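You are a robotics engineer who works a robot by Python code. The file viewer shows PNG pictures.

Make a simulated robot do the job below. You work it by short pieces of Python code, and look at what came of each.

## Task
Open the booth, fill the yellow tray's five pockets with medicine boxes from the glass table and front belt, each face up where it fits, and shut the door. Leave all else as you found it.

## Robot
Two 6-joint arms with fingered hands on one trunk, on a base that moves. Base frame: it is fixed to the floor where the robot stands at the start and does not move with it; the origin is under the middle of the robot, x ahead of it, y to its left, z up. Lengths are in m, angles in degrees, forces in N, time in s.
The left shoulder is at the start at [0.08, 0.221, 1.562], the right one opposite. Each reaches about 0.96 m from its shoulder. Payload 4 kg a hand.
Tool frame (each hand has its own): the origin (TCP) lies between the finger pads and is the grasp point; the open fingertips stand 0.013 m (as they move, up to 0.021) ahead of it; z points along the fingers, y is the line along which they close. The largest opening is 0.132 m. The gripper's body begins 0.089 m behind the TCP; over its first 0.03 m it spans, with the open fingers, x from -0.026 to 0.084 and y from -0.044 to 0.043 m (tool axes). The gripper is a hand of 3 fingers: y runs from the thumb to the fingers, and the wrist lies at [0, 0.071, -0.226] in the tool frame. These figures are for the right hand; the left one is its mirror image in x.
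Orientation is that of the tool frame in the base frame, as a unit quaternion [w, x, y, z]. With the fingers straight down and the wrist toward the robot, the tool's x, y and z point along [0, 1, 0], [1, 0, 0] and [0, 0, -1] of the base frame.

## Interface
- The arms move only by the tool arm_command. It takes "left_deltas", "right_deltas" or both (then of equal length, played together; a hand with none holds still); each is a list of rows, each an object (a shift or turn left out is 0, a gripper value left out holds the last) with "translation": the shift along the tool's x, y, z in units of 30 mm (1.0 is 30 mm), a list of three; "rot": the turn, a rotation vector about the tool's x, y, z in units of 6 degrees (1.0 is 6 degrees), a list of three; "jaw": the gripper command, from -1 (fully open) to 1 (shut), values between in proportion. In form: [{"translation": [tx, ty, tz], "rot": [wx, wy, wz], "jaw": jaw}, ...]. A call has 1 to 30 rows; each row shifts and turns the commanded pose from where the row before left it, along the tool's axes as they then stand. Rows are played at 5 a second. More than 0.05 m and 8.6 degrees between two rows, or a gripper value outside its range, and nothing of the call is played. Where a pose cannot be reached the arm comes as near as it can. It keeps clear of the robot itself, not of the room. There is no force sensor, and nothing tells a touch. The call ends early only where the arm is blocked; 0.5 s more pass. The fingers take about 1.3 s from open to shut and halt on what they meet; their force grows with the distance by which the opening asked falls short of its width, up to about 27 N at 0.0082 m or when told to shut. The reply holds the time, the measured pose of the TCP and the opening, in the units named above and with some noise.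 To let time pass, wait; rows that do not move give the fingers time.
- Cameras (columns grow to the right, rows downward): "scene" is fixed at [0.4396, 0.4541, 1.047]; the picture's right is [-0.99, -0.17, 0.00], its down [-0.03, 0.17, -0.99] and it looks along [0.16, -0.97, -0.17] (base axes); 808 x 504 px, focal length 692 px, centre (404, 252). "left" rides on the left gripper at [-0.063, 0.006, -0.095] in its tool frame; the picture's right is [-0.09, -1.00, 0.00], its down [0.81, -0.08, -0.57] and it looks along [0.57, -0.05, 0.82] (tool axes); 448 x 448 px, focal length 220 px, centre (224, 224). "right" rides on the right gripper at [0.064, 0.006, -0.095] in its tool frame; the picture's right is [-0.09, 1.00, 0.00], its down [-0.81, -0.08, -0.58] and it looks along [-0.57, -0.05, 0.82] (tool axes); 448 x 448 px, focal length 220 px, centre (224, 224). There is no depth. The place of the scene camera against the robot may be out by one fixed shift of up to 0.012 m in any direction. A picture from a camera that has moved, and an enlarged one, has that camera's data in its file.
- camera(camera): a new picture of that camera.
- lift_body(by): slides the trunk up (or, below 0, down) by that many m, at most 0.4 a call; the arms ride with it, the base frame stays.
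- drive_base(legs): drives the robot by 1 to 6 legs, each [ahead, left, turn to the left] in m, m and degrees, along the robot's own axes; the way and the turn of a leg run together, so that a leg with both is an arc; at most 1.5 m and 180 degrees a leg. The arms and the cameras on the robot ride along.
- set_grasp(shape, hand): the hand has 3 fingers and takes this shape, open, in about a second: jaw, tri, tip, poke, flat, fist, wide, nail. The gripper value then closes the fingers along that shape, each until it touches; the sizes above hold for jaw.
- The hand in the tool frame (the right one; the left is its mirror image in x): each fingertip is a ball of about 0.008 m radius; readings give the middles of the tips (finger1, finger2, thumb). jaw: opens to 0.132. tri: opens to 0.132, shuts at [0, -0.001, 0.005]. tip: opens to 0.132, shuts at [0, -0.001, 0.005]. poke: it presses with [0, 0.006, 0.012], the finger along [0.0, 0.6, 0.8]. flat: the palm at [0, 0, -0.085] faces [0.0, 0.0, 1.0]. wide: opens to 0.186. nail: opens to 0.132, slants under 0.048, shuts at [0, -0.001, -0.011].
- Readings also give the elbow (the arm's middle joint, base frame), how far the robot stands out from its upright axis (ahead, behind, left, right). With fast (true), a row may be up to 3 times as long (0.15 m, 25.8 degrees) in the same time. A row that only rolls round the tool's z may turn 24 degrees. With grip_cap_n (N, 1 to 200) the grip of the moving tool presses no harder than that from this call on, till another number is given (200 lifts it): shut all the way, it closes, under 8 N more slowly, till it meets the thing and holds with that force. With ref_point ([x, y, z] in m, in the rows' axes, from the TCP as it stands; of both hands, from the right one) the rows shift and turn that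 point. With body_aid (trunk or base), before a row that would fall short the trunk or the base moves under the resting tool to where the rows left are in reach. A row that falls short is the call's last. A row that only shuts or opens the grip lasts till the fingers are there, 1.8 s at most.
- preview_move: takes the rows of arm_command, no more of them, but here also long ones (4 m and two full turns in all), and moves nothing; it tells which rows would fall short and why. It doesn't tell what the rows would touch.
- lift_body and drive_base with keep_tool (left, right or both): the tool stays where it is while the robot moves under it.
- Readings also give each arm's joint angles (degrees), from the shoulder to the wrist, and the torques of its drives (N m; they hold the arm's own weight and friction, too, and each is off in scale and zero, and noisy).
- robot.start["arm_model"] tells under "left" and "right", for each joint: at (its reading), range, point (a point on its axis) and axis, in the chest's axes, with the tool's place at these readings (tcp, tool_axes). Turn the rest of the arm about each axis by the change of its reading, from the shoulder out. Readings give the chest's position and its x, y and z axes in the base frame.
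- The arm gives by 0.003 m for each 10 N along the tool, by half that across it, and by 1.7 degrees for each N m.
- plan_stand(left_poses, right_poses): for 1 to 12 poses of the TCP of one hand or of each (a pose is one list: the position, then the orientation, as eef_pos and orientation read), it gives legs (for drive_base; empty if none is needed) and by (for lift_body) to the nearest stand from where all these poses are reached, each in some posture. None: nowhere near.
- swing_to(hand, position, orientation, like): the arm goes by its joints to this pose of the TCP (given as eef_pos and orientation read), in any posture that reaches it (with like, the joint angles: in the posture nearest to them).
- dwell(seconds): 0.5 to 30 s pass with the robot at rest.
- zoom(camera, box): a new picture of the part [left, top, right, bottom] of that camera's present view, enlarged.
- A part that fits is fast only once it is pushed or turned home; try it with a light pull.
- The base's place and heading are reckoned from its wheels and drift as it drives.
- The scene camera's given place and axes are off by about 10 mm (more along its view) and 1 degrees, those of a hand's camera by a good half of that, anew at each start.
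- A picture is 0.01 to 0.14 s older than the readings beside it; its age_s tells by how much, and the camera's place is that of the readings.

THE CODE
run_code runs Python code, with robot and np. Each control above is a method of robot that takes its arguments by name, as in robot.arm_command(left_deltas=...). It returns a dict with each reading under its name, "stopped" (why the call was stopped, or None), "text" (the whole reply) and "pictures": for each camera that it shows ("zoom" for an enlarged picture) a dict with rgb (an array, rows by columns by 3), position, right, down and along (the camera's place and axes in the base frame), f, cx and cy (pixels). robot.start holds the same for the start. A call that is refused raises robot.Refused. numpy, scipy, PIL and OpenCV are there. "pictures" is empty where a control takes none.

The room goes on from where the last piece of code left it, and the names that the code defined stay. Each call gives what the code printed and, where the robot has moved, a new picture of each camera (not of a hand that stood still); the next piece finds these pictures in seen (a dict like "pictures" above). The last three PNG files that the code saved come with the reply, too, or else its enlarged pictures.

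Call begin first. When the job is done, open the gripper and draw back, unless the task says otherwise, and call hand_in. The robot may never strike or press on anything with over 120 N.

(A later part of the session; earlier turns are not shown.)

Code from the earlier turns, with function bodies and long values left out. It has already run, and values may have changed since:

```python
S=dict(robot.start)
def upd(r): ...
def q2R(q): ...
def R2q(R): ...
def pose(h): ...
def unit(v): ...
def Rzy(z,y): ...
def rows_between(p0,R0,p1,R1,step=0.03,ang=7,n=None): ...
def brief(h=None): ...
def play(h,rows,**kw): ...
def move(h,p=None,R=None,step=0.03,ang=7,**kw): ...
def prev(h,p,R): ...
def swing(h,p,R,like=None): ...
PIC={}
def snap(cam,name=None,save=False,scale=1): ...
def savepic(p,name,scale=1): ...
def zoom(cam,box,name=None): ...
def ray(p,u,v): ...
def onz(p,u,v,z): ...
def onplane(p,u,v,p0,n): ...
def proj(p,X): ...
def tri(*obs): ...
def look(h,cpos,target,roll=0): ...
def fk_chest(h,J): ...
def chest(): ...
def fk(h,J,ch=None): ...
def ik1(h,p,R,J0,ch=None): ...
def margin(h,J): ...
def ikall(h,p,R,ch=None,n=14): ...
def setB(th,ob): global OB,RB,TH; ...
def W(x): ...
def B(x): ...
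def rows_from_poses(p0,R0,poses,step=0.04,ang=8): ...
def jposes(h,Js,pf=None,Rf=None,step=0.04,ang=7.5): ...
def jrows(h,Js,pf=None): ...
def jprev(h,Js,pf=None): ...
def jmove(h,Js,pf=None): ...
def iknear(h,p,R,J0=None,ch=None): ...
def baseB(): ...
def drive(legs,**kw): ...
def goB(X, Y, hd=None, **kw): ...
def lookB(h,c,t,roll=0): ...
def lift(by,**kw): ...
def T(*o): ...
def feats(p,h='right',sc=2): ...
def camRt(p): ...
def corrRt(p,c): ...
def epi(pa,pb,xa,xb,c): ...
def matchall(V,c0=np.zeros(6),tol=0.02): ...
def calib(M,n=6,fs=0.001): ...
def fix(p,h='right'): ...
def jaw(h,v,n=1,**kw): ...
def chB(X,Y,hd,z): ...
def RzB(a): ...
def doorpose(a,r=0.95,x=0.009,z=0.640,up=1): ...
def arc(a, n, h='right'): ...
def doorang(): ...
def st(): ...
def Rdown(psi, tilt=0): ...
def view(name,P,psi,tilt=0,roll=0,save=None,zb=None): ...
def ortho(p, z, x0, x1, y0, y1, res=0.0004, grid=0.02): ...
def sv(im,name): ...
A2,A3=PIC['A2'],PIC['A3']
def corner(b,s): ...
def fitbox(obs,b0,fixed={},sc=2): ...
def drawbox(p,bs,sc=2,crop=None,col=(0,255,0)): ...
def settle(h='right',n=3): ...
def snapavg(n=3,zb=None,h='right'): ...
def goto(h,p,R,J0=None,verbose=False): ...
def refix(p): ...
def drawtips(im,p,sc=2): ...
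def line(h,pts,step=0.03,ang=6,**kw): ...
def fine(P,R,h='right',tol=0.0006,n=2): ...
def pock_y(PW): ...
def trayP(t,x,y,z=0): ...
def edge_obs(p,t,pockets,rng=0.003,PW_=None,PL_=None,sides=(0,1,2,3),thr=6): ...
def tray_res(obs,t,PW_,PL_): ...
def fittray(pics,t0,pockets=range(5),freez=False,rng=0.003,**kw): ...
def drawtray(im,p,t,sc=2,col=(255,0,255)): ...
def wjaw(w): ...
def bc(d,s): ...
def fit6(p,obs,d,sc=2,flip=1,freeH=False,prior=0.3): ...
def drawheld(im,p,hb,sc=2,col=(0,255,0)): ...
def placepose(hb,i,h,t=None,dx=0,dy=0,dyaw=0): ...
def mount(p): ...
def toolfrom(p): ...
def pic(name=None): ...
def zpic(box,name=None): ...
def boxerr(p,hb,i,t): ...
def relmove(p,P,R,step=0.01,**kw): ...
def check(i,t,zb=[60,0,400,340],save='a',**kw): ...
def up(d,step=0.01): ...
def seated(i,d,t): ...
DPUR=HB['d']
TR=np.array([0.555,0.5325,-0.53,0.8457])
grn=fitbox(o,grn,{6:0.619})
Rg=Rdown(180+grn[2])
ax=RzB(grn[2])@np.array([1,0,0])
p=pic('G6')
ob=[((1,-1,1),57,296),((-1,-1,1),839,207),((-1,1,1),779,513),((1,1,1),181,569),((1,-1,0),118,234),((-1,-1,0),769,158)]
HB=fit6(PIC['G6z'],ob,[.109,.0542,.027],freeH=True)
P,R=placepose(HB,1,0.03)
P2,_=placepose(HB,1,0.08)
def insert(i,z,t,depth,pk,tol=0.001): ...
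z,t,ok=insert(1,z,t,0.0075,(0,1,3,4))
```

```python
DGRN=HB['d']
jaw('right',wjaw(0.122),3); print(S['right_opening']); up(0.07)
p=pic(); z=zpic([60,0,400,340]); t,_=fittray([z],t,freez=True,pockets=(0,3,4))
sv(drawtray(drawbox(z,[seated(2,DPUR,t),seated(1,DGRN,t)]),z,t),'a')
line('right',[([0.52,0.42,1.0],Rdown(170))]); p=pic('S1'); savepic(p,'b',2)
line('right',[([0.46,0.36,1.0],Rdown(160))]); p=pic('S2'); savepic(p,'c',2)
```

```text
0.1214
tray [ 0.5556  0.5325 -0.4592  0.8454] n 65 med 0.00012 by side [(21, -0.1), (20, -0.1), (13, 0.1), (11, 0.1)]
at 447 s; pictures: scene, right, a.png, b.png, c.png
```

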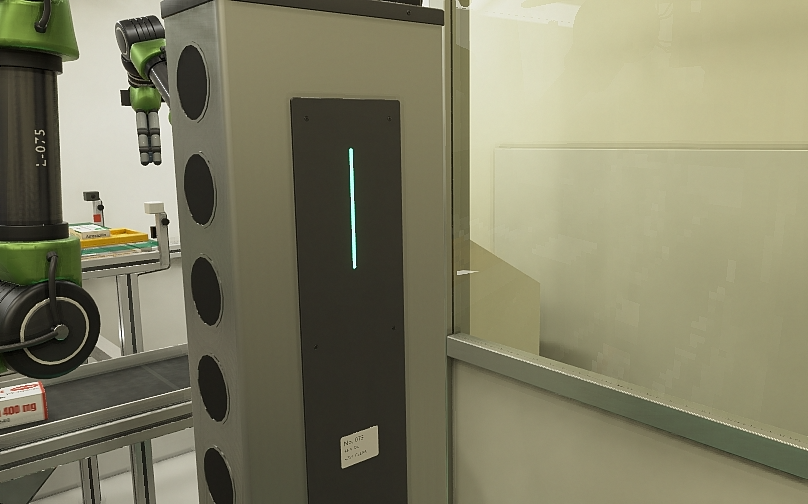

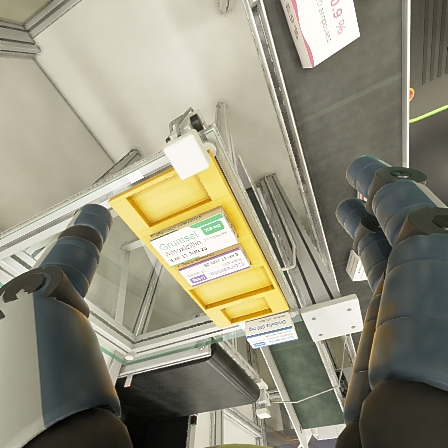

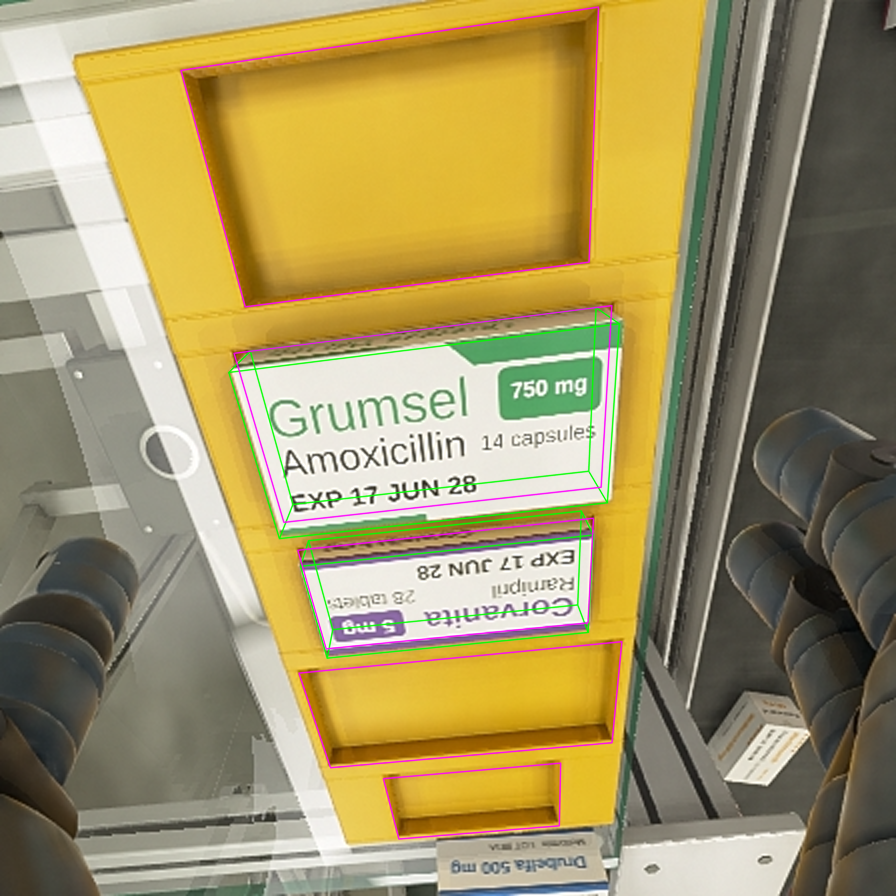

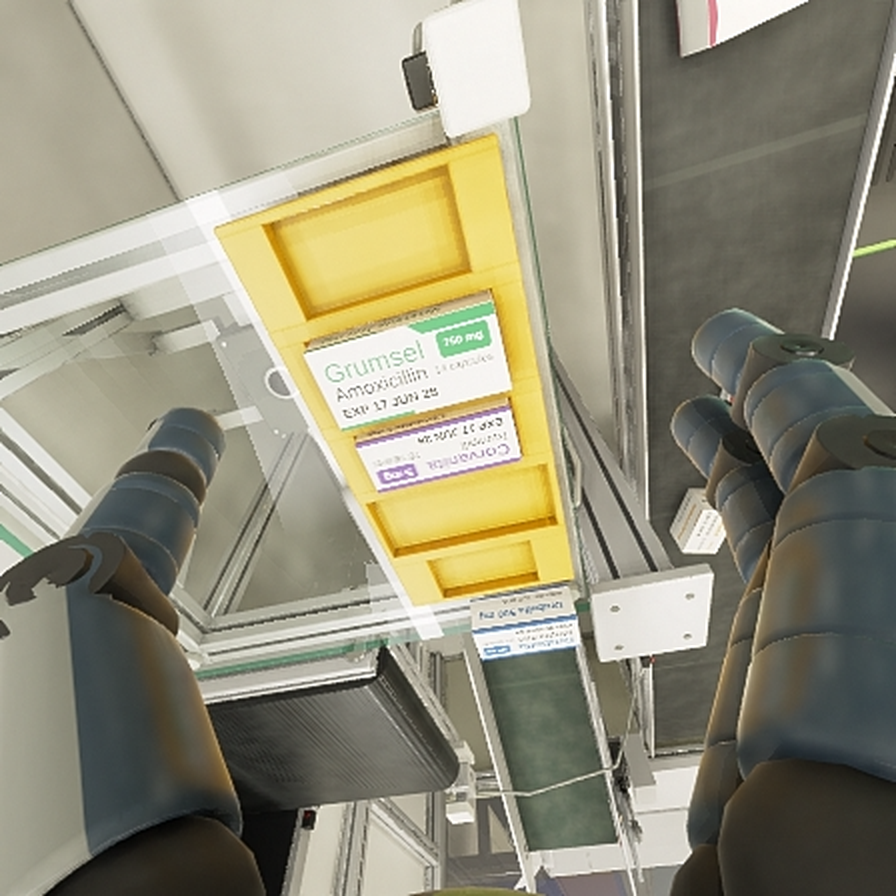

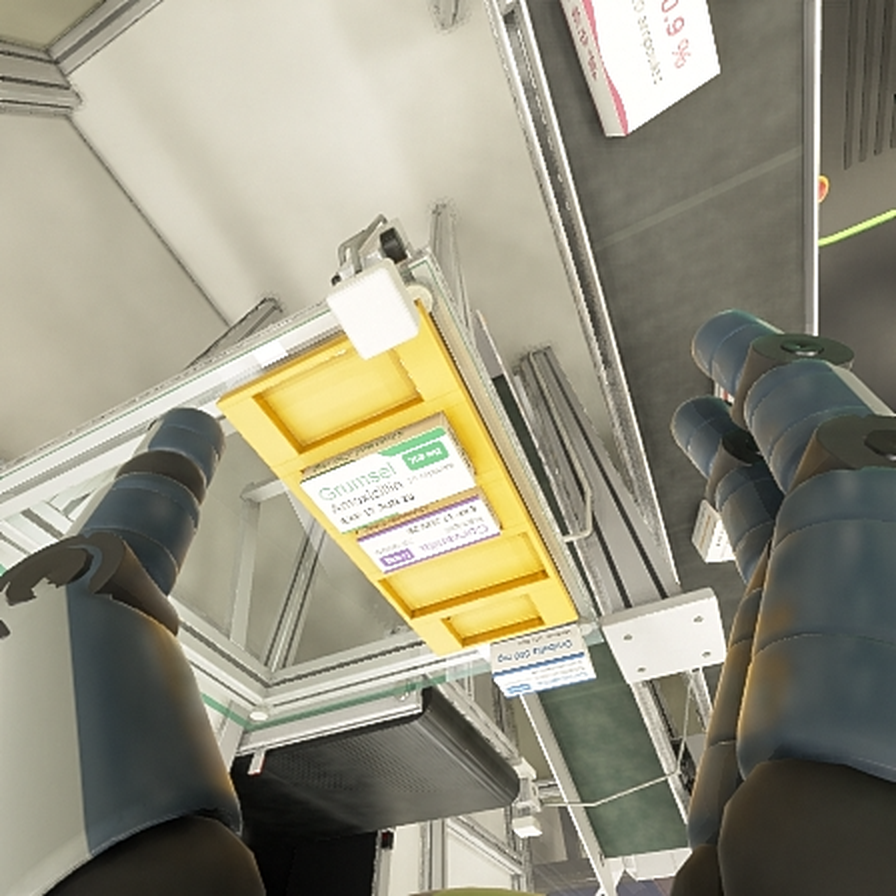

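```python
S1,S2=PIC['S1'],PIC['S2']; a2,a3=refix(A2),refix(A3)
print('sensor far-left',T((S1,450,139),(S2,364,361)),'near-left',T((S1,531,111),(S2,420,333)))
print('plate screws',T((S1,615,608),(S2,628,638),(a2,486,550)),T((S1,616,646),(S2,642,671),(a2,499,596)),T((S1,690,596),(S2,694,619),(a2,563,537)))
print('plate corner',T((S1,593,595),(S2,601,627),(a2,461,535)))
blu=fitbox([(a2,(-1,1,1),438,582),(a2,(1,1,1),335,594),(a2,(1,-1,1),319,560),(a3,(-1,1,1),559,673),(a3,(1,1,1),450,686),(a3,(1,-1,1),438,649),(a3,(-1,-1,1),553,629),(S1,(1,1,1),484,660),(S1,(-1,1,1),581,645),(S1,(1,-1,1),473,629),(S1,(-1,-1,1),576,616),(S1,(1,-1,0),470,602)],[.535,.745,0,.095,.047,.868,.832])
for stv in((-0.25,0.78,0,1.228),(-0.25,0.74,0,1.228)):
    for nm,P,psi in(('blue',[.535,.745,.865],180),('blueup',[.535,.745,.95],180),('look',[.53,.70,.95],178),('back',[.42,.66,.97],178)):
        J,e=ik1('right',W(P),Rdown(psi),[-20,30,0,70,-20,-70,-150],chB(*stv)); _,_,pts=fk('right',J,chB(*stv))
        print(stv,nm,np.round(J),round(e,4),'elbow',B(pts[3]).round(2))
```

```text
sensor far-left (array([0.5027, 0.3625, 0.9108]), array([0.0005, 0.0005])) near-left (array([0.4741, 0.3628, 0.9086]), array([0.0005, 0.0005]))
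plate screws (array([0.4473, 0.7896, 0.8244]), array([0.0008, 0.0015, 0.0012])) (array([0.4486, 0.8726, 0.8191]), array([0.0021, 0.0026, 0.0021])) (array([0.3745, 0.7894, 0.8245]), array([0.0007, 0.0035, 0.0031]))
plate corner (array([0.4677, 0.7684, 0.8186]), array([0.0013, 0.0027, 0.0014]))
c 0.5369 0.7509 yaw -3.5 L 0.0959 W 0.0494 zt 0.8628 zb 0.8322 H 0.0306 rms px 1.34
(-0.25, 0.78, 0, 1.228) blue [ -16.   53.    0.   52.  -11.  -67. -163.] 0.0 elbow [0.14 0.65 1.04]
(-0.25, 0.78, 0, 1.228) blueup [ -16.   58.    0.   57.  -10.  -77. -165.] 0.0 elbow [0.15 0.65 1.06]
(-0.25, 0.78, 0, 1.228) look [ -13.   55.    0.   63.   -9.  -80. -167.] 0.0 elbow [0.15 0.63 1.05]
(-0.25, 0.78, 0, 1.228) back [ -11.   41.    0.   97.   -8.  -98. -171.] 0.0 elbow [0.1  0.61 0.97]
(-0.25, 0.74, 0, 1.228) blue [ -19.   56.    0.   46.  -14.  -65. -159.] 0.0 elbow [0.14 0.63 1.05]
(-0.25, 0.74, 0, 1.228) blueup [ -19.   61.    0.   52.  -13.  -75. -162.] 0.0 elbow [0.15 0.64 1.08]
(-0.25, 0.74, 0, 1.228) look [ -16.   57.    0.   60.  -12.  -78. -164.] 0.0 elbow [0.15 0.61 1.06]
(-0.25, 0.74, 0, 1.228) back [ -15.   42.    0.   95.  -11.  -98. -168.] 0.0 elbow [0.1  0.59 0.97]
at 447 s; pictures: none, as the robot has not moved
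```

```python
line('right',[([0.48,0.45,0.98],Rdown(176))])
goB(-0.25,0.74)
line('right',[([0.535,0.70,0.94],Rdown(177))])
p=pic('U1'); z=zpic([70,0,370,300],'U1z'); t,_=fittray([z],TR,freez=False,pockets=(3,4),rng=0.006); sv(drawtray(drawbox(z,[blu]),z,t),'a'); brief('right')
```

```text
baseB [-0.2553  0.7417 -0.63  ]
tray [ 0.5544  0.5371 -0.6655  0.8457] n 58 med 0.00029 by side [(9, 0.1), (10, 0.2), (26, 0.2), (13, 0.4)]
right pos [1.4682, -0.6642, 0.9412] q [0.0, -0.399, 0.917, -0.002] open 0.1216 J [-16.3, 57.1, 0.0, 58.4, -12.6, -77.0, -162.3] elb [1.1135, -0.4839, 1.0574]
t 452.5 base [0.8892, -0.1246, -40.4] chest [0.8922, -0.1288, 1.2278] stopped None
at 452 s; pictures: scene, right, left, a.png
```

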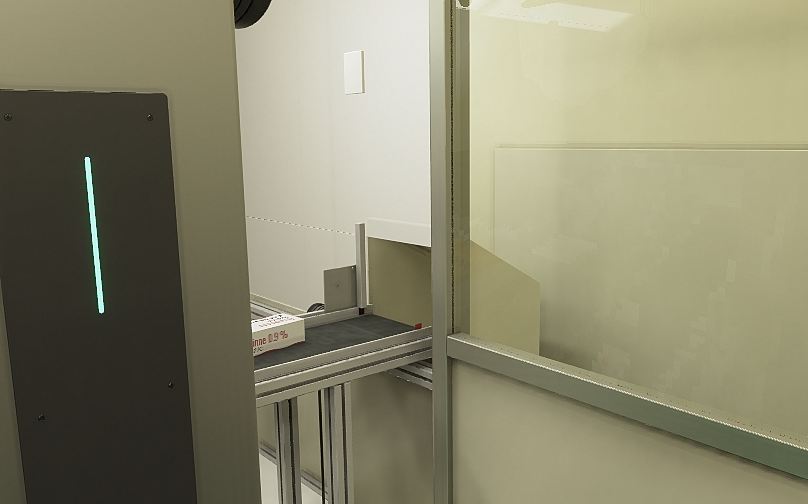

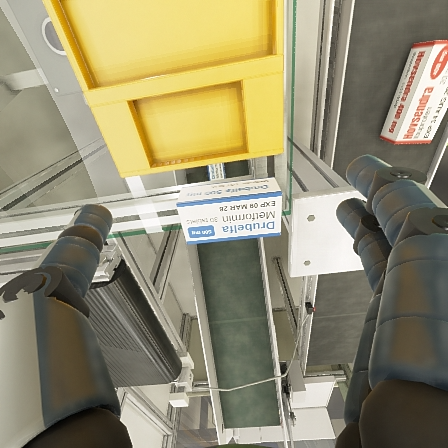

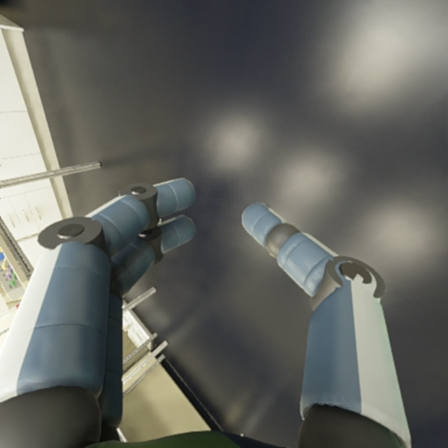

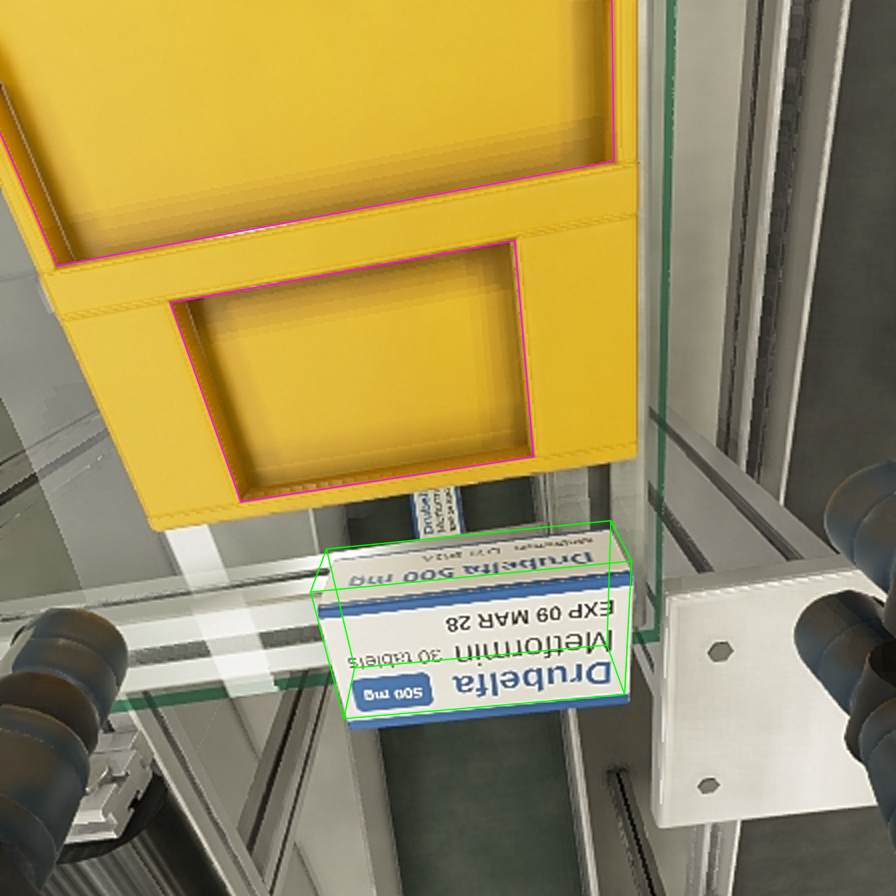

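```python
TRb=t.copy()
Uz=PIC['U1z']
o=[(Uz,(1,-1,1),316,608),(Uz,(-1,-1,1),633,572),(Uz,(-1,1,1),630,703),(Uz,(1,1,1),351,730),(Uz,(1,-1,0),331,559),(Uz,(-1,-1,0),612,529)]
fitbox(o,blu,{6:0.832}); blu=fitbox(o,blu,{3:0.0948})
Rg=Rdown(180+blu[2])
jaw('right',wjaw(0.118),2)
p=pic(); relmove(p,[blu[0],blu[1],blu[5]+0.03],Rg)
p=pic('U2'); z=zpic([90,60,360,330],'U2z'); sv(drawtips(drawbox(z,[blu]),z),'a'); print(B(p['tool'][0])); brief('right')
```

```text
c 0.5360 0.7543 yaw -2.5 L 0.0955 W 0.0490 zt 0.8646 zb 0.8320 H 0.0326 rms px 0.7
c 0.5359 0.7535 yaw -2.5 L 0.0948 W 0.0486 zt 0.8658 zb 0.8334 H 0.0324 rms px 0.7
[0.5356 0.7561 0.8965]
right pos [1.5064, -0.6201, 0.8961] q [-0.001, -0.403, 0.915, -0.001] open 0.1176 J [-20.9, 58.6, 0.0, 47.4, -15.9, -69.0, -156.0] elb [1.129, -0.4608, 1.0647]
t 456.2 base [0.8892, -0.1246, -40.4] chest [0.8923, -0.1286, 1.2278] stopped None
at 456 s; pictures: scene, right, a.png
```

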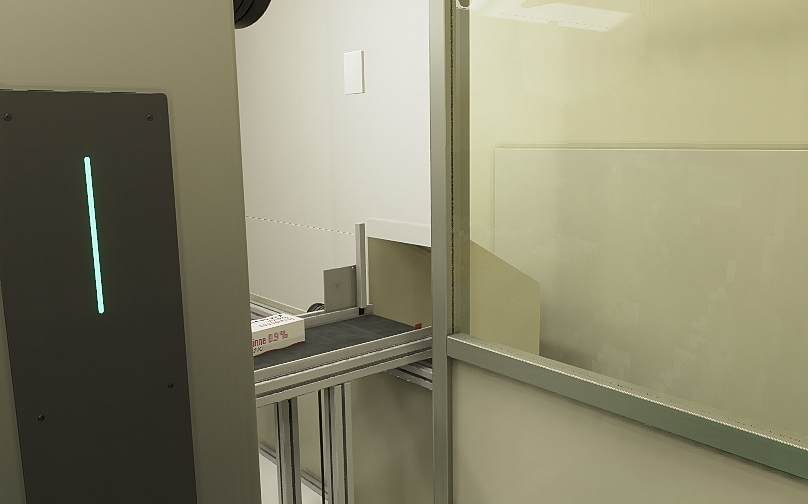

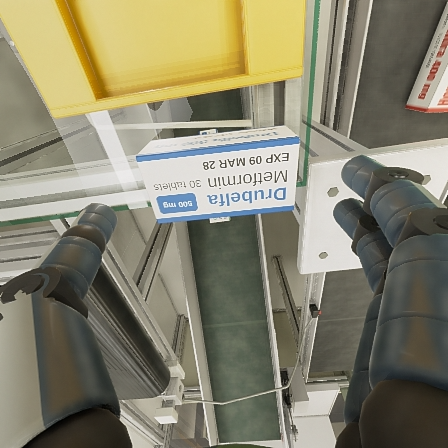

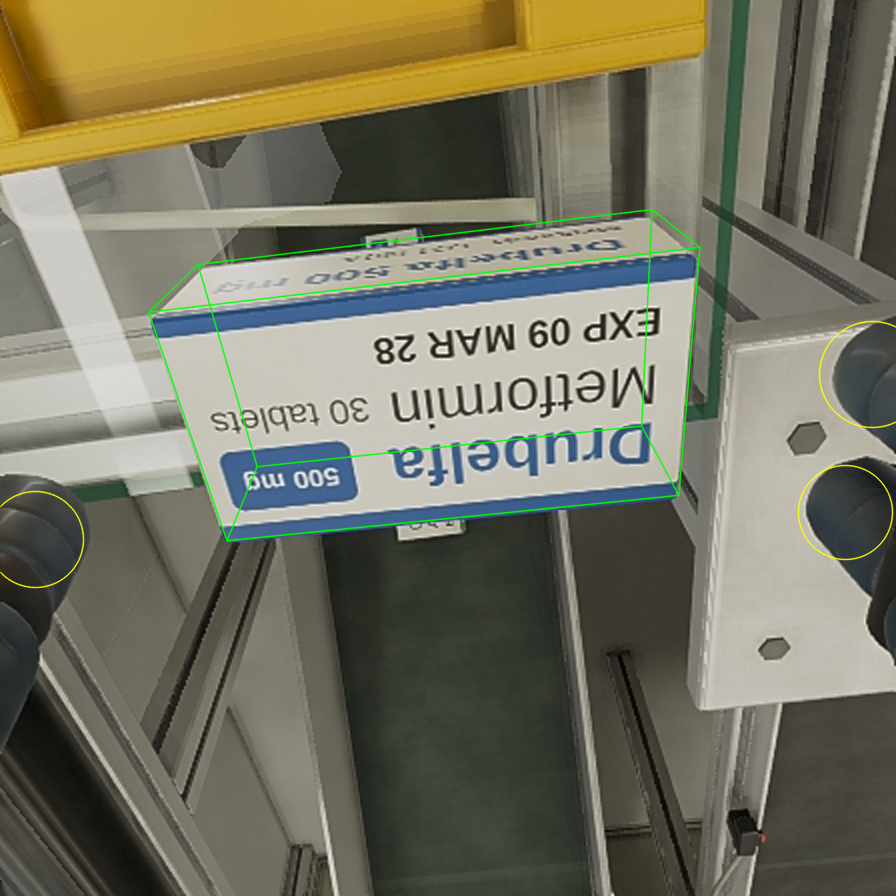

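```python
relmove(p,[blu[0],blu[1]+0.003,0.8615],Rg)
p=pic(); print(B(p['tool'][0]))
jaw('right',1,3,grip_cap_n=8); print(S['right_opening'],S['right_fingertips'])
up(0.02,0.007); up(0.08,0.02); print(S['right_opening'])
p=pic('U3'); z=zpic([90,90,360,360],'U3z'); savepic(z,'a',2)
```

```text
[0.5348 0.757  0.8607]
0.0892 [[0.0119, 0.0556, 0.0046], [-0.0116, 0.0559, 0.0043], [-0.0003, -0.0506, 0.0042]]
0.0899
at 463 s; pictures: scene, right, a.png
```

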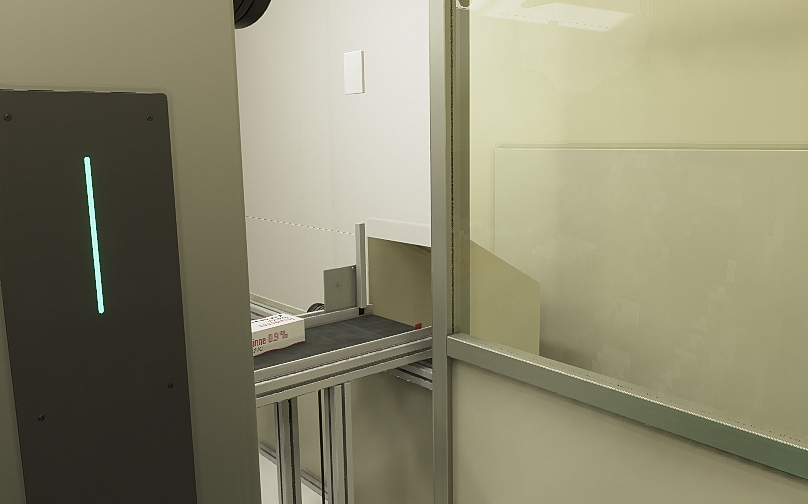

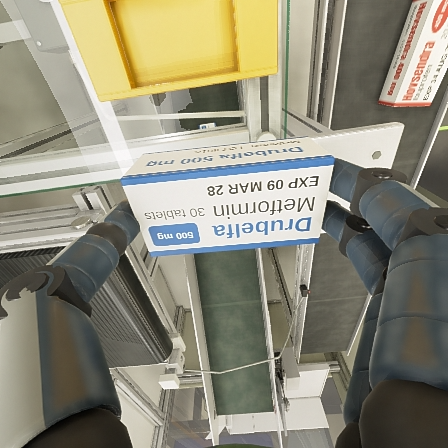

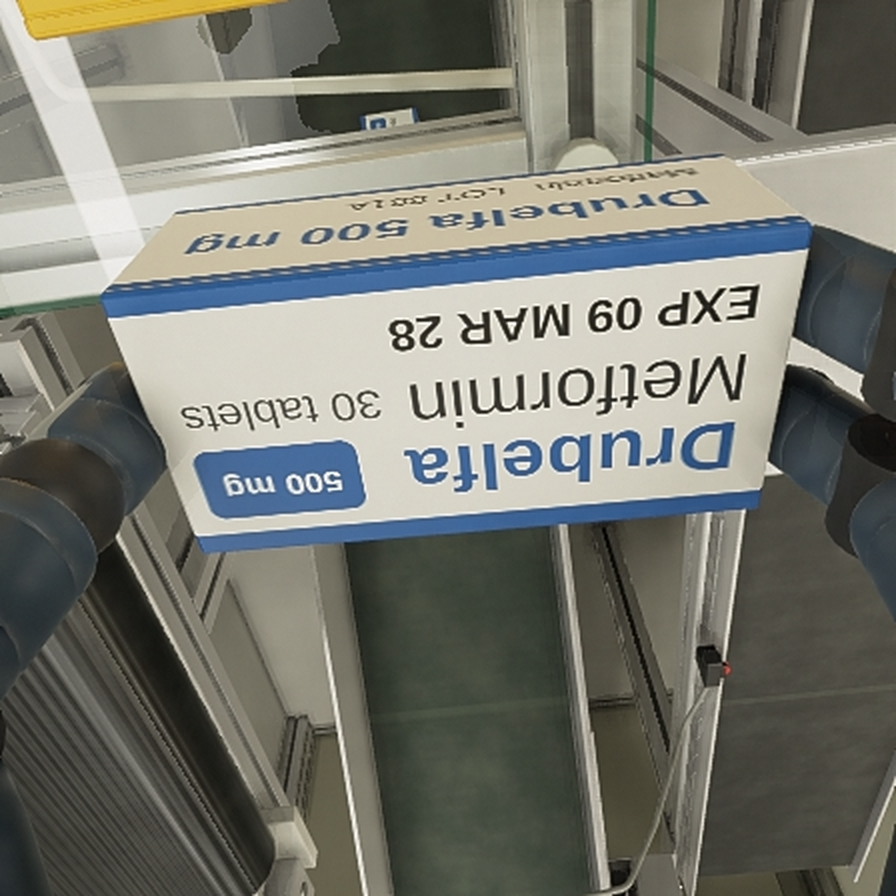

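```python
ob=[((1,-1,1),102,296),((-1,-1,1),812,220),((-1,1,1),757,507),((1,1,1),204,553),((1,-1,0),177,212),((-1,-1,0),728,155)]
fit6(PIC['U3z'],ob,[.0945,.0476,.032],freeH=True)
HB=fit6(PIC['U3z'],ob,[.094,.0478,.032],freeH=True)
goB(-0.25,0.45); print(B(pose('right')[0]))
P,R=placepose(HB,0,0.06,dy=0.015); print(P)
ok=line('right',[(P,R)]); brief('right')
p=pic(); z=zpic([60,0,400,340]); t,_=fittray([z],TR,pockets=(0,3,4),rng=0.006); boxerr(z,HB,0,t); sv(drawtray(drawheld(drawbox(z,[]),z,HB),z,t),'a')
```

```text
bottom centre from TCP (L,W,up) mm [ -3.8  -2.  -30.6] rot deg [-0.16  0.61 -0.1 ] dims [0.0945 0.0476 0.0348] rms 1.43
bottom centre from TCP (L,W,up) mm [ -3.8  -2.1 -29.9] rot deg [-0.3   0.58 -0.12] dims [0.094  0.0478 0.0343] rms 1.13
baseB [-0.2457  0.447  -0.13  ]
[0.5438 0.4628 0.9597]
[0.5574 0.4135 0.9356]
right pos [1.3066, -0.8969, 0.9374] q [0.003, -0.421, 0.907, -0.004] open 0.0899 J [-16.4, 59.7, 0.0, 52.3, -11.0, -72.7, -163.8] elb [0.9445, -0.7164, 1.0697]
t 466.3 base [0.7081, -0.3572, -39.9] chest [0.7121, -0.3595, 1.2282] stopped None
tray [ 0.5569  0.5333 -0.4425  0.8457] n 76 med 0.00036 by side [(18, 0.4), (17, 0.6), (25, 0.1), (16, 0.3)]
box vs pocket mm [-0.9 14.1 63.3] deg [-0.08 -0.04  0.05]
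at 467 s; pictures: scene, right, left, a.png
```

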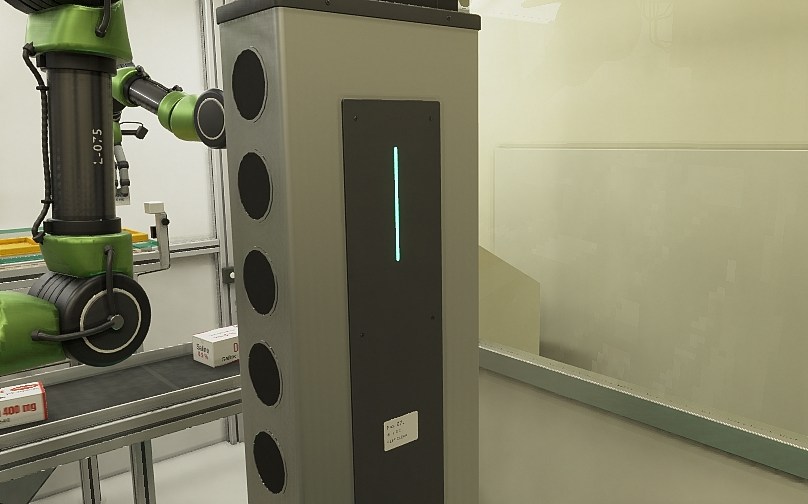

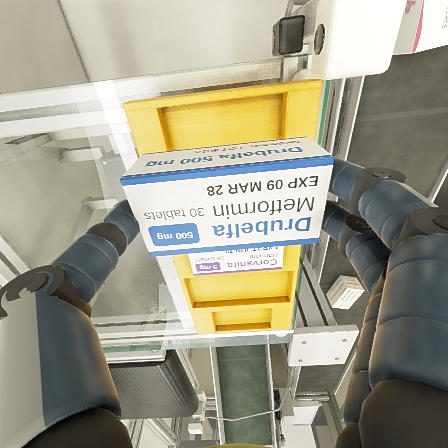

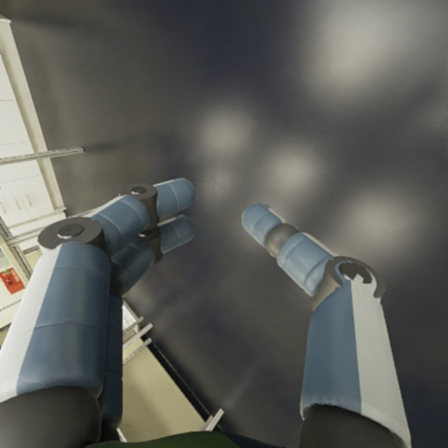

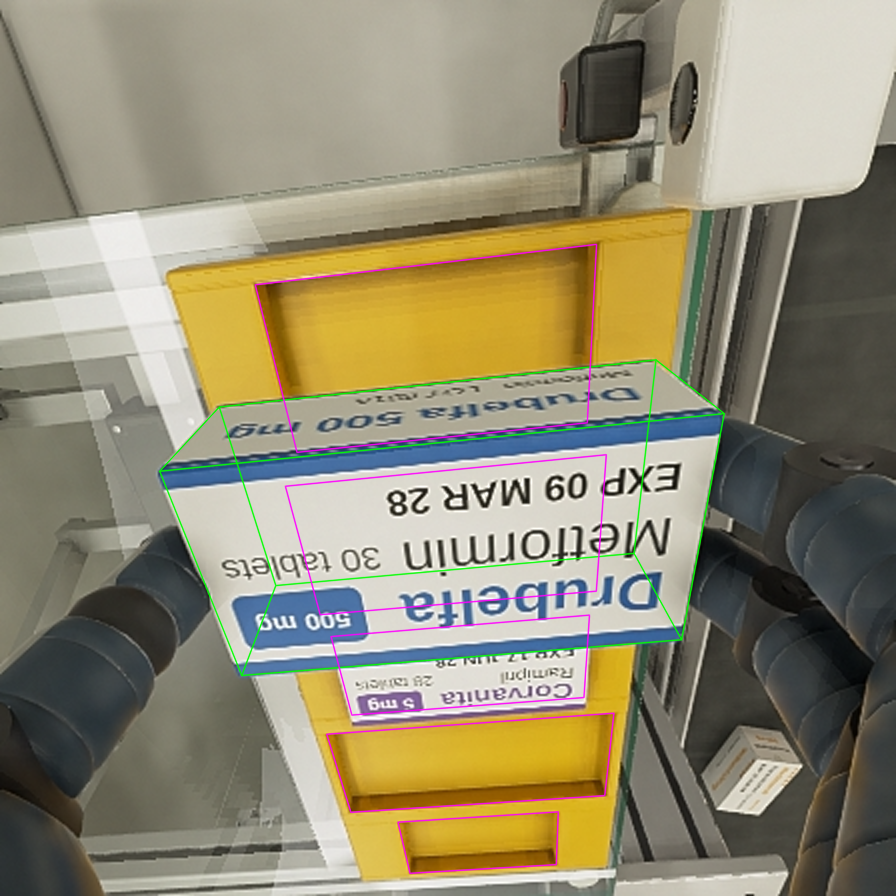

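```python
def check(i,t,zb=[60,0,400,340],save='a',freez=True,**kw):
    p=pic(); z=zpic(zb); t,_=fittray([z,p],t,freez=freez,**kw); e=boxerr(z,HB,i,t); sv(drawtray(drawheld(drawbox(z,[]),z,HB),z,t),save); return z,t,e
relmove(z,*placepose(HB,0,0.025,t,dy=0.002)); z,t,e=check(0,t,pockets=(0,3,4),freez=False)
relmove(z,*placepose(HB,0,0.006,t)); z,t,e=check(0,t,pockets=(0,3,4),freez=False,save='b')
```

```text
tray [ 0.5574  0.5322 -0.6353  0.8457] n 69 med 0.00017 by side [(21, 0.2), (22, 0.2), (0, None), (26, 0.0)]
box vs pocket mm [ 0.1  2.7 22. ] deg [ 0.15 -0.25  0.09]
tray [ 0.5571  0.5323 -0.7087  0.8457] n 77 med 0.00039 by side [(15, 0.3), (18, 0.3), (18, -1.1), (26, -0.3)]
box vs pocket mm [ 0.5 -0.4  6.1] deg [-0.22  0.17  0.29]
at 470 s; pictures: scene, right, a.png, b.png
```

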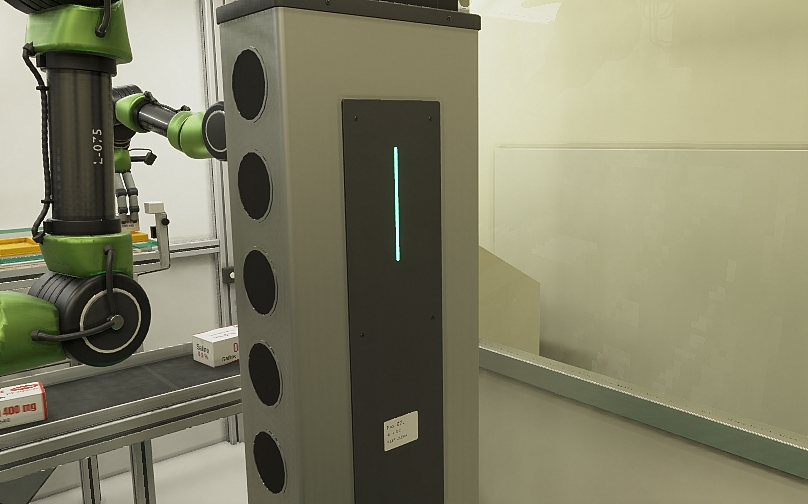

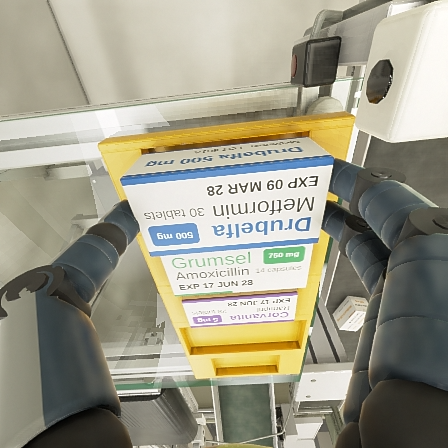

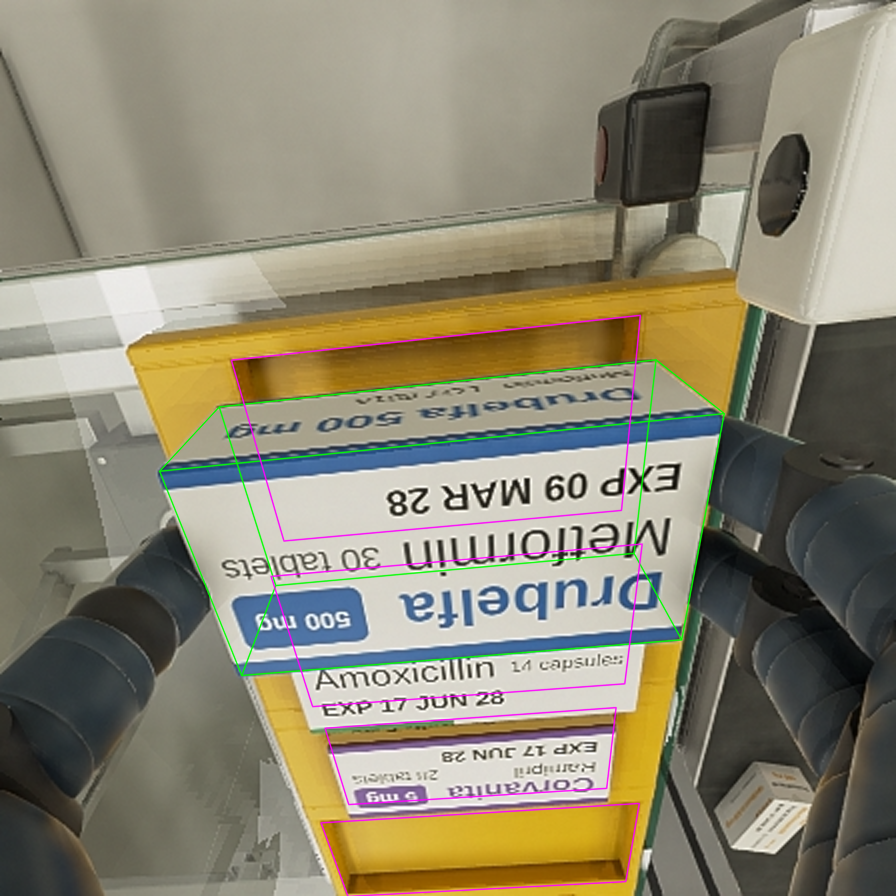

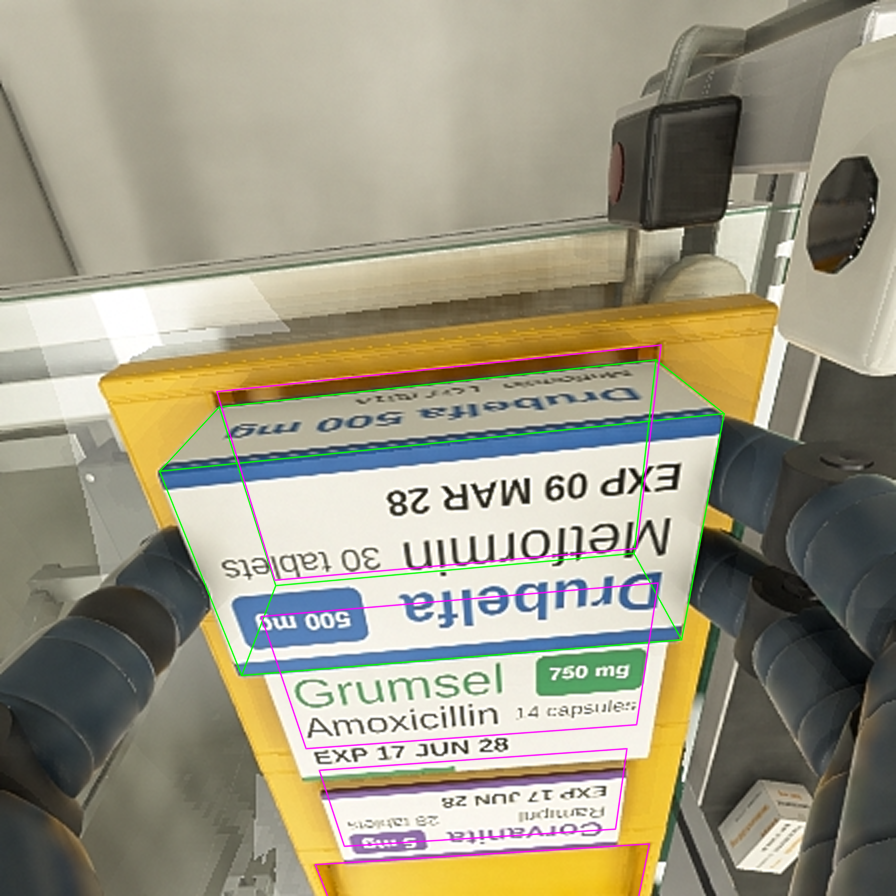

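```python
relmove(z,*placepose(HB,0,-0.002,t,dy=0.0002),step=0.003); z,t,e=check(0,t,pockets=(0,3,4),freez=False); print(S['right_joint torques'],S['right_opening'])
if max(abs(e[0]),abs(e[1]))<0.002:
    relmove(z,*placepose(HB,0,-0.008,t,dy=0.0002),step=0.003); z,t,e=check(0,t,pockets=(0,3,4),freez=False,save='b'); print(S['right_joint torques'],S['right_opening'])
```

```text
tray [ 0.5572  0.5328 -0.8984  0.8457] n 65 med 0.00039 by side [(14, 0.5), (16, 0.3), (22, -0.3), (13, -0.4)]
box vs pocket mm [ 1.2  0.4 -0.9] deg [ 0.12 -0.13 -0.11]
[-0.19, 17.72, -0.04, 5.98, -0.15, 0.41, -0.07] 0.09
tray [ 0.5589  0.5333 -0.1904  0.8457] n 43 med 0.00041 by side [(14, 0.1), (6, 0.1), (23, -0.0), (0, None)]
box vs pocket mm [-4.3 -2.2 -7.9] deg [ 0.09 -0.07 -0.86]
[-0.12, 17.51, -0.09, 5.97, -0.13, 0.41, -0.06] 0.09
at 473 s; pictures: scene, right, a.png, b.png
```

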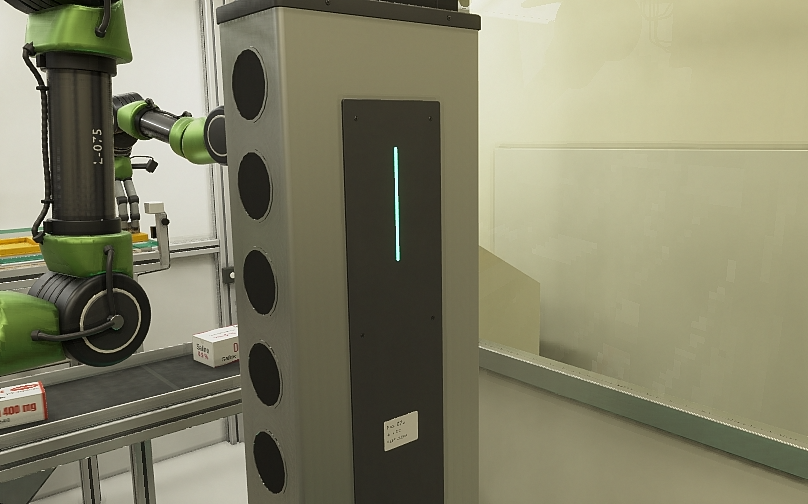

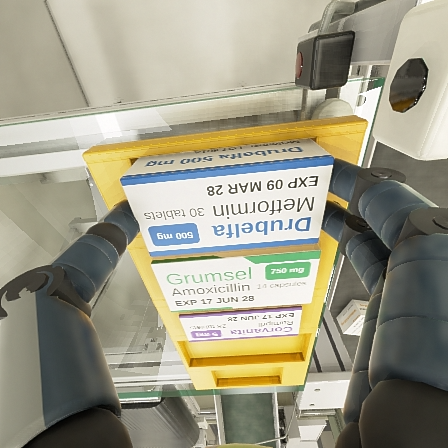

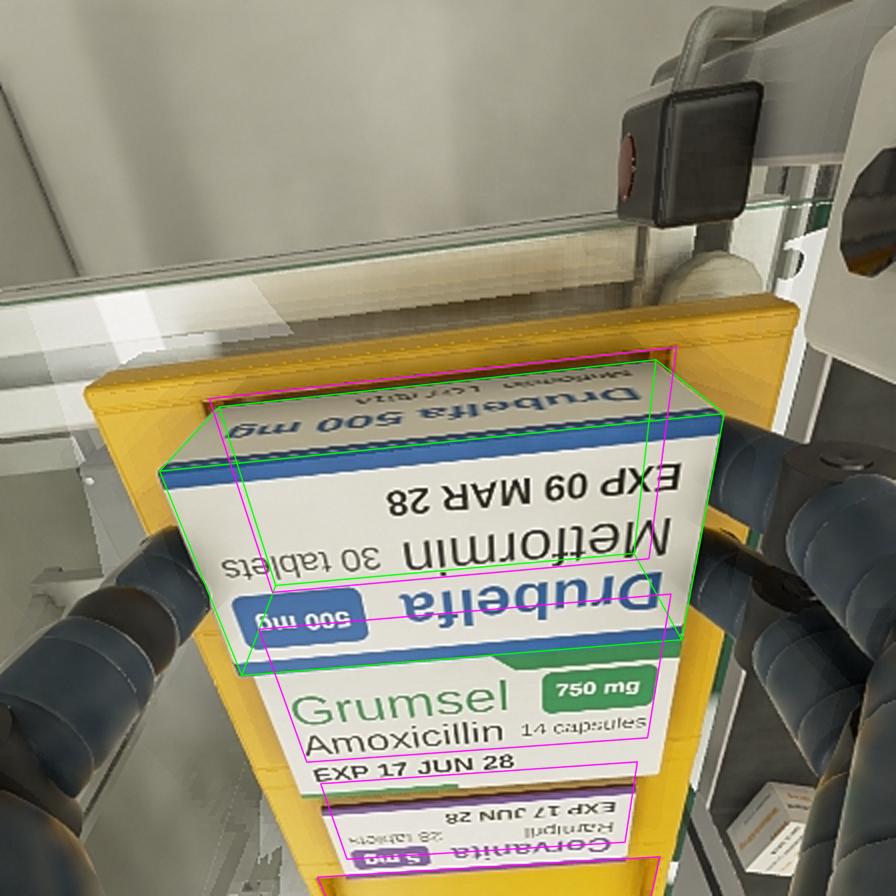

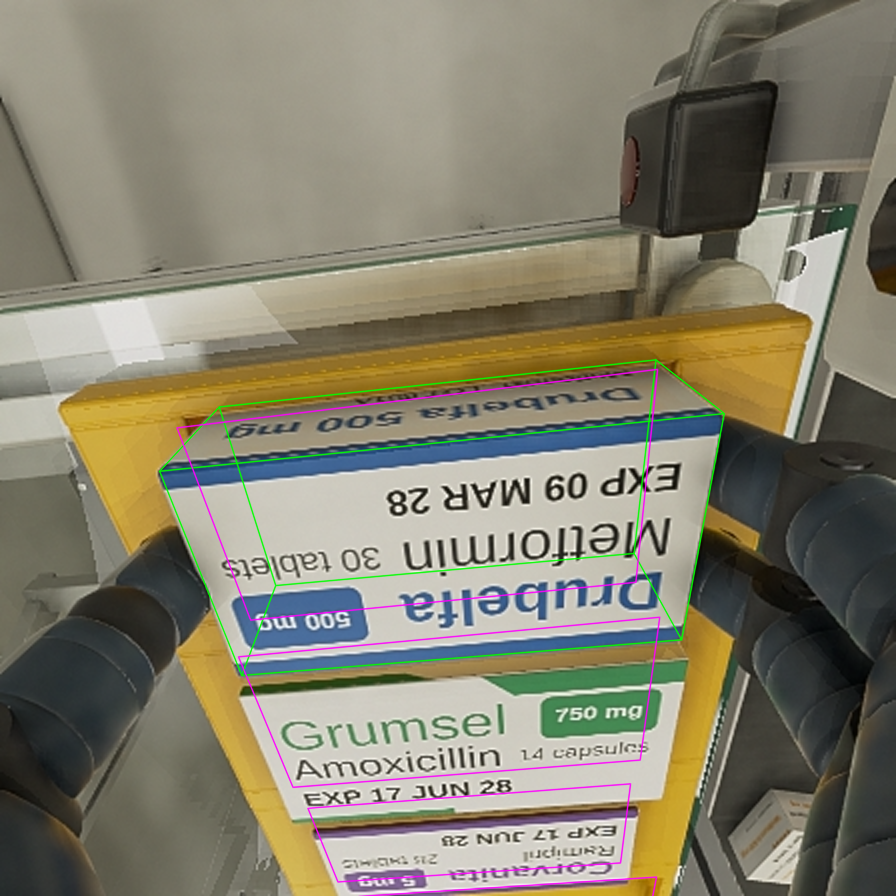

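```python
DBLU=HB['d']
jaw('right',wjaw(0.108),3); print(S['right_opening']); up(0.03); 
p,R=pose('right'); move('right',W(B(p)+[0,0.02,0.06]),R)
p=pic(); z=zpic([60,60,400,400]); t,_=fittray([z,p],[0.5571,0.5325,-0.6,0.8457],pockets=(3,4))
sv(drawtray(drawbox(z,[seated(2,DPUR,t),seated(1,DGRN,t),seated(0,DBLU,t)]),z,t),'a')
```

```text
0.1077
tray [ 0.5577  0.5308 -0.7241  0.8457] n 109 med 0.00038 by side [(27, 0.2), (27, 0.2), (48, 0.0), (7, 0.2)]
at 477 s; pictures: scene, right, a.png
```

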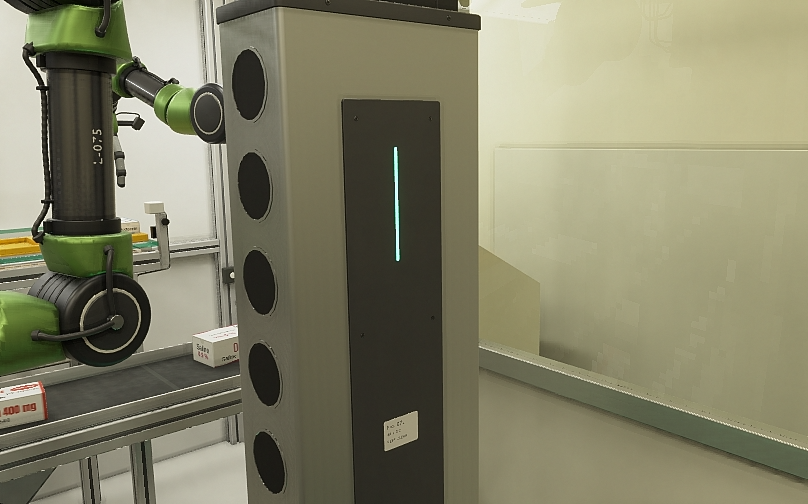

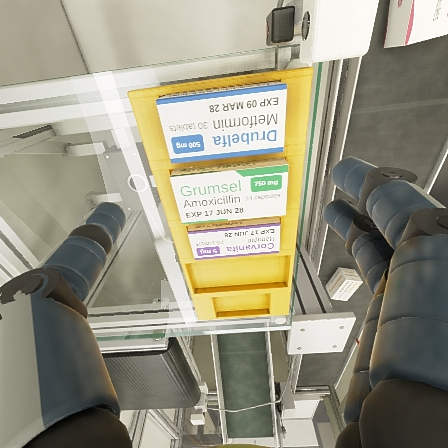

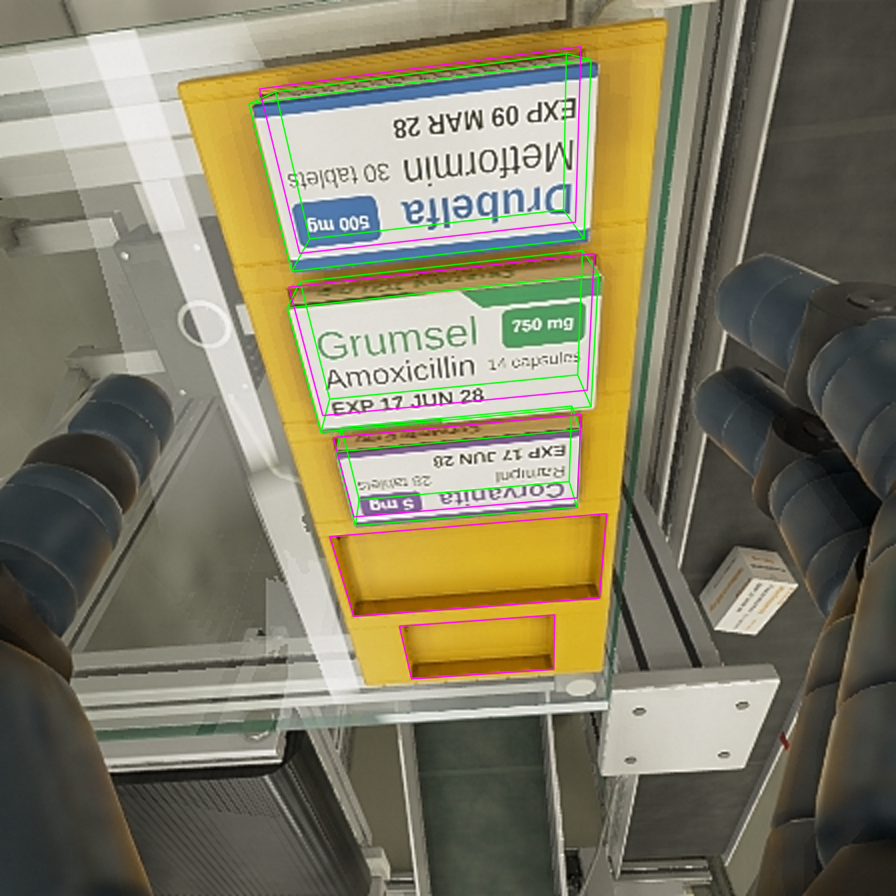

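```python
TR=np.array([0.557,0.5325,-0.6,0.8457])
for nm,P,psi in(('red',[.216,.715,.65],82.3),('org',[.27,.903,.655],72.5)):
  for Y in(0.75,0.85,0.95,1.03):
    for zt in(1.25,1.32,1.39):
        stv=(-0.275,Y,0,zt); out=[]
        for dz in(0,0.12):
            J,e=ik1('right',W(np.array(P)+[0,0,dz]),Rdown(psi),[-20,20,0,70,-30,-90,-60],chB(*stv)); _,_,pts=fk('right',J,chB(*stv)); out.append((np.round(J) if e<0.001 else None))
        print(nm,Y,zt,*out,B(pts[3]).round(2))
```

```text
red 0.75 1.25 [ -31.   18.    0.   74.  -33. -115.  -59.] None [-0.08  0.59  0.9 ]
red 0.75 1.32 [ -31.   20.    0.   58.  -31. -104.  -52.] None [-0.07  0.6   0.97]
red 0.75 1.39 [-31.  30.   0.  29. -30. -87. -42.] [ -31.   18.    0.   70.  -33. -112.  -57.] [-0.07  0.61  1.05]
red 0.85 1.25 [ -20.   11.    0.   83.  -37. -111.  -71.] None [-0.1   0.66  0.89]
red 0.85 1.32 [ -20.   12.    0.   69.  -35. -101.  -63.] None [-0.1   0.67  0.96]
red 0.85 1.39 [-20.  18.   0.  49. -35. -88. -54.] [ -20.   11.    0.   80.  -37. -108.  -68.] [-0.1   0.67  1.03]
red 0.95 1.25 [  -7.    7.    0.   88.  -40. -104.  -82.] None [-0.11  0.74  0.89]
red 0.95 1.32 [ -7.   8.   0.  75. -38. -94. -74.] [  -7.    7.    0.   96.  -41. -110.  -87.] [-0.11  0.74  0.95]
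red 0.95 1.39 [ -7.  13.   0.  56. -39. -83. -65.] [  -7.    7.    0.   85.  -39. -101.  -80.] [-0.11  0.74  1.02]
red 1.03 1.25 [  3.   6.   0.  89. -40. -97. -90.] [   3.    9.    0.  105.  -43. -111. -104.] [-0.1   0.8   0.89]
red 1.03 1.32 [  3.   8.   0.  75. -40. -87. -82.] [   3.    7.    0.   97.  -41. -103.  -96.] [-0.12  0.81  0.95]
red 1.03 1.39 [  3.  12.   0.  57. -41. -77. -73.] [  3.   7.   0.  85. -40. -94. -88.] [-0.12  0.81  1.02]
org 0.75 1.25 None None [0.06 0.76 1.09]
org 0.75 1.32 None None [0.05 0.76 1.16]
org 0.75 1.39 None None [0.04 0.75 1.2 ]
org 0.85 1.25 [ -35.   39.    0.   39.  -25. -110.  -40.] None [0.08 0.82 1.08]
org 0.85 1.32 None None [0.03 0.79 1.06]
org 0.85 1.39 None [ -35.   42.    0.   30.  -24. -105.  -37.] [0.03 0.79 1.14]
org 0.95 1.25 [ -26.   27.    0.   60.  -31. -114.  -52.] None [-0.01  0.81  0.93]
org 0.95 1.32 [ -26.   32.    0.   40.  -28. -101.  -44.] None [-0.01  0.82  1.  ]
org 0.95 1.39 None [ -26.   28.    0.   56.  -30. -111.  -50.] [-0.01  0.82  1.08]
org 1.03 1.25 [ -18.   21.    0.   69.  -34. -112.  -62.] None [-0.04  0.86  0.91]
org 1.03 1.32 [ -18.   24.    0.   52.  -32. -101.  -54.] None [-0.04  0.86  0.98]
org 1.03 1.39 None [ -18.   22.    0.   65.  -34. -109.  -59.] [-0.03  0.87  1.06]
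at 477 s; pictures: none, as the robot has not moved
```

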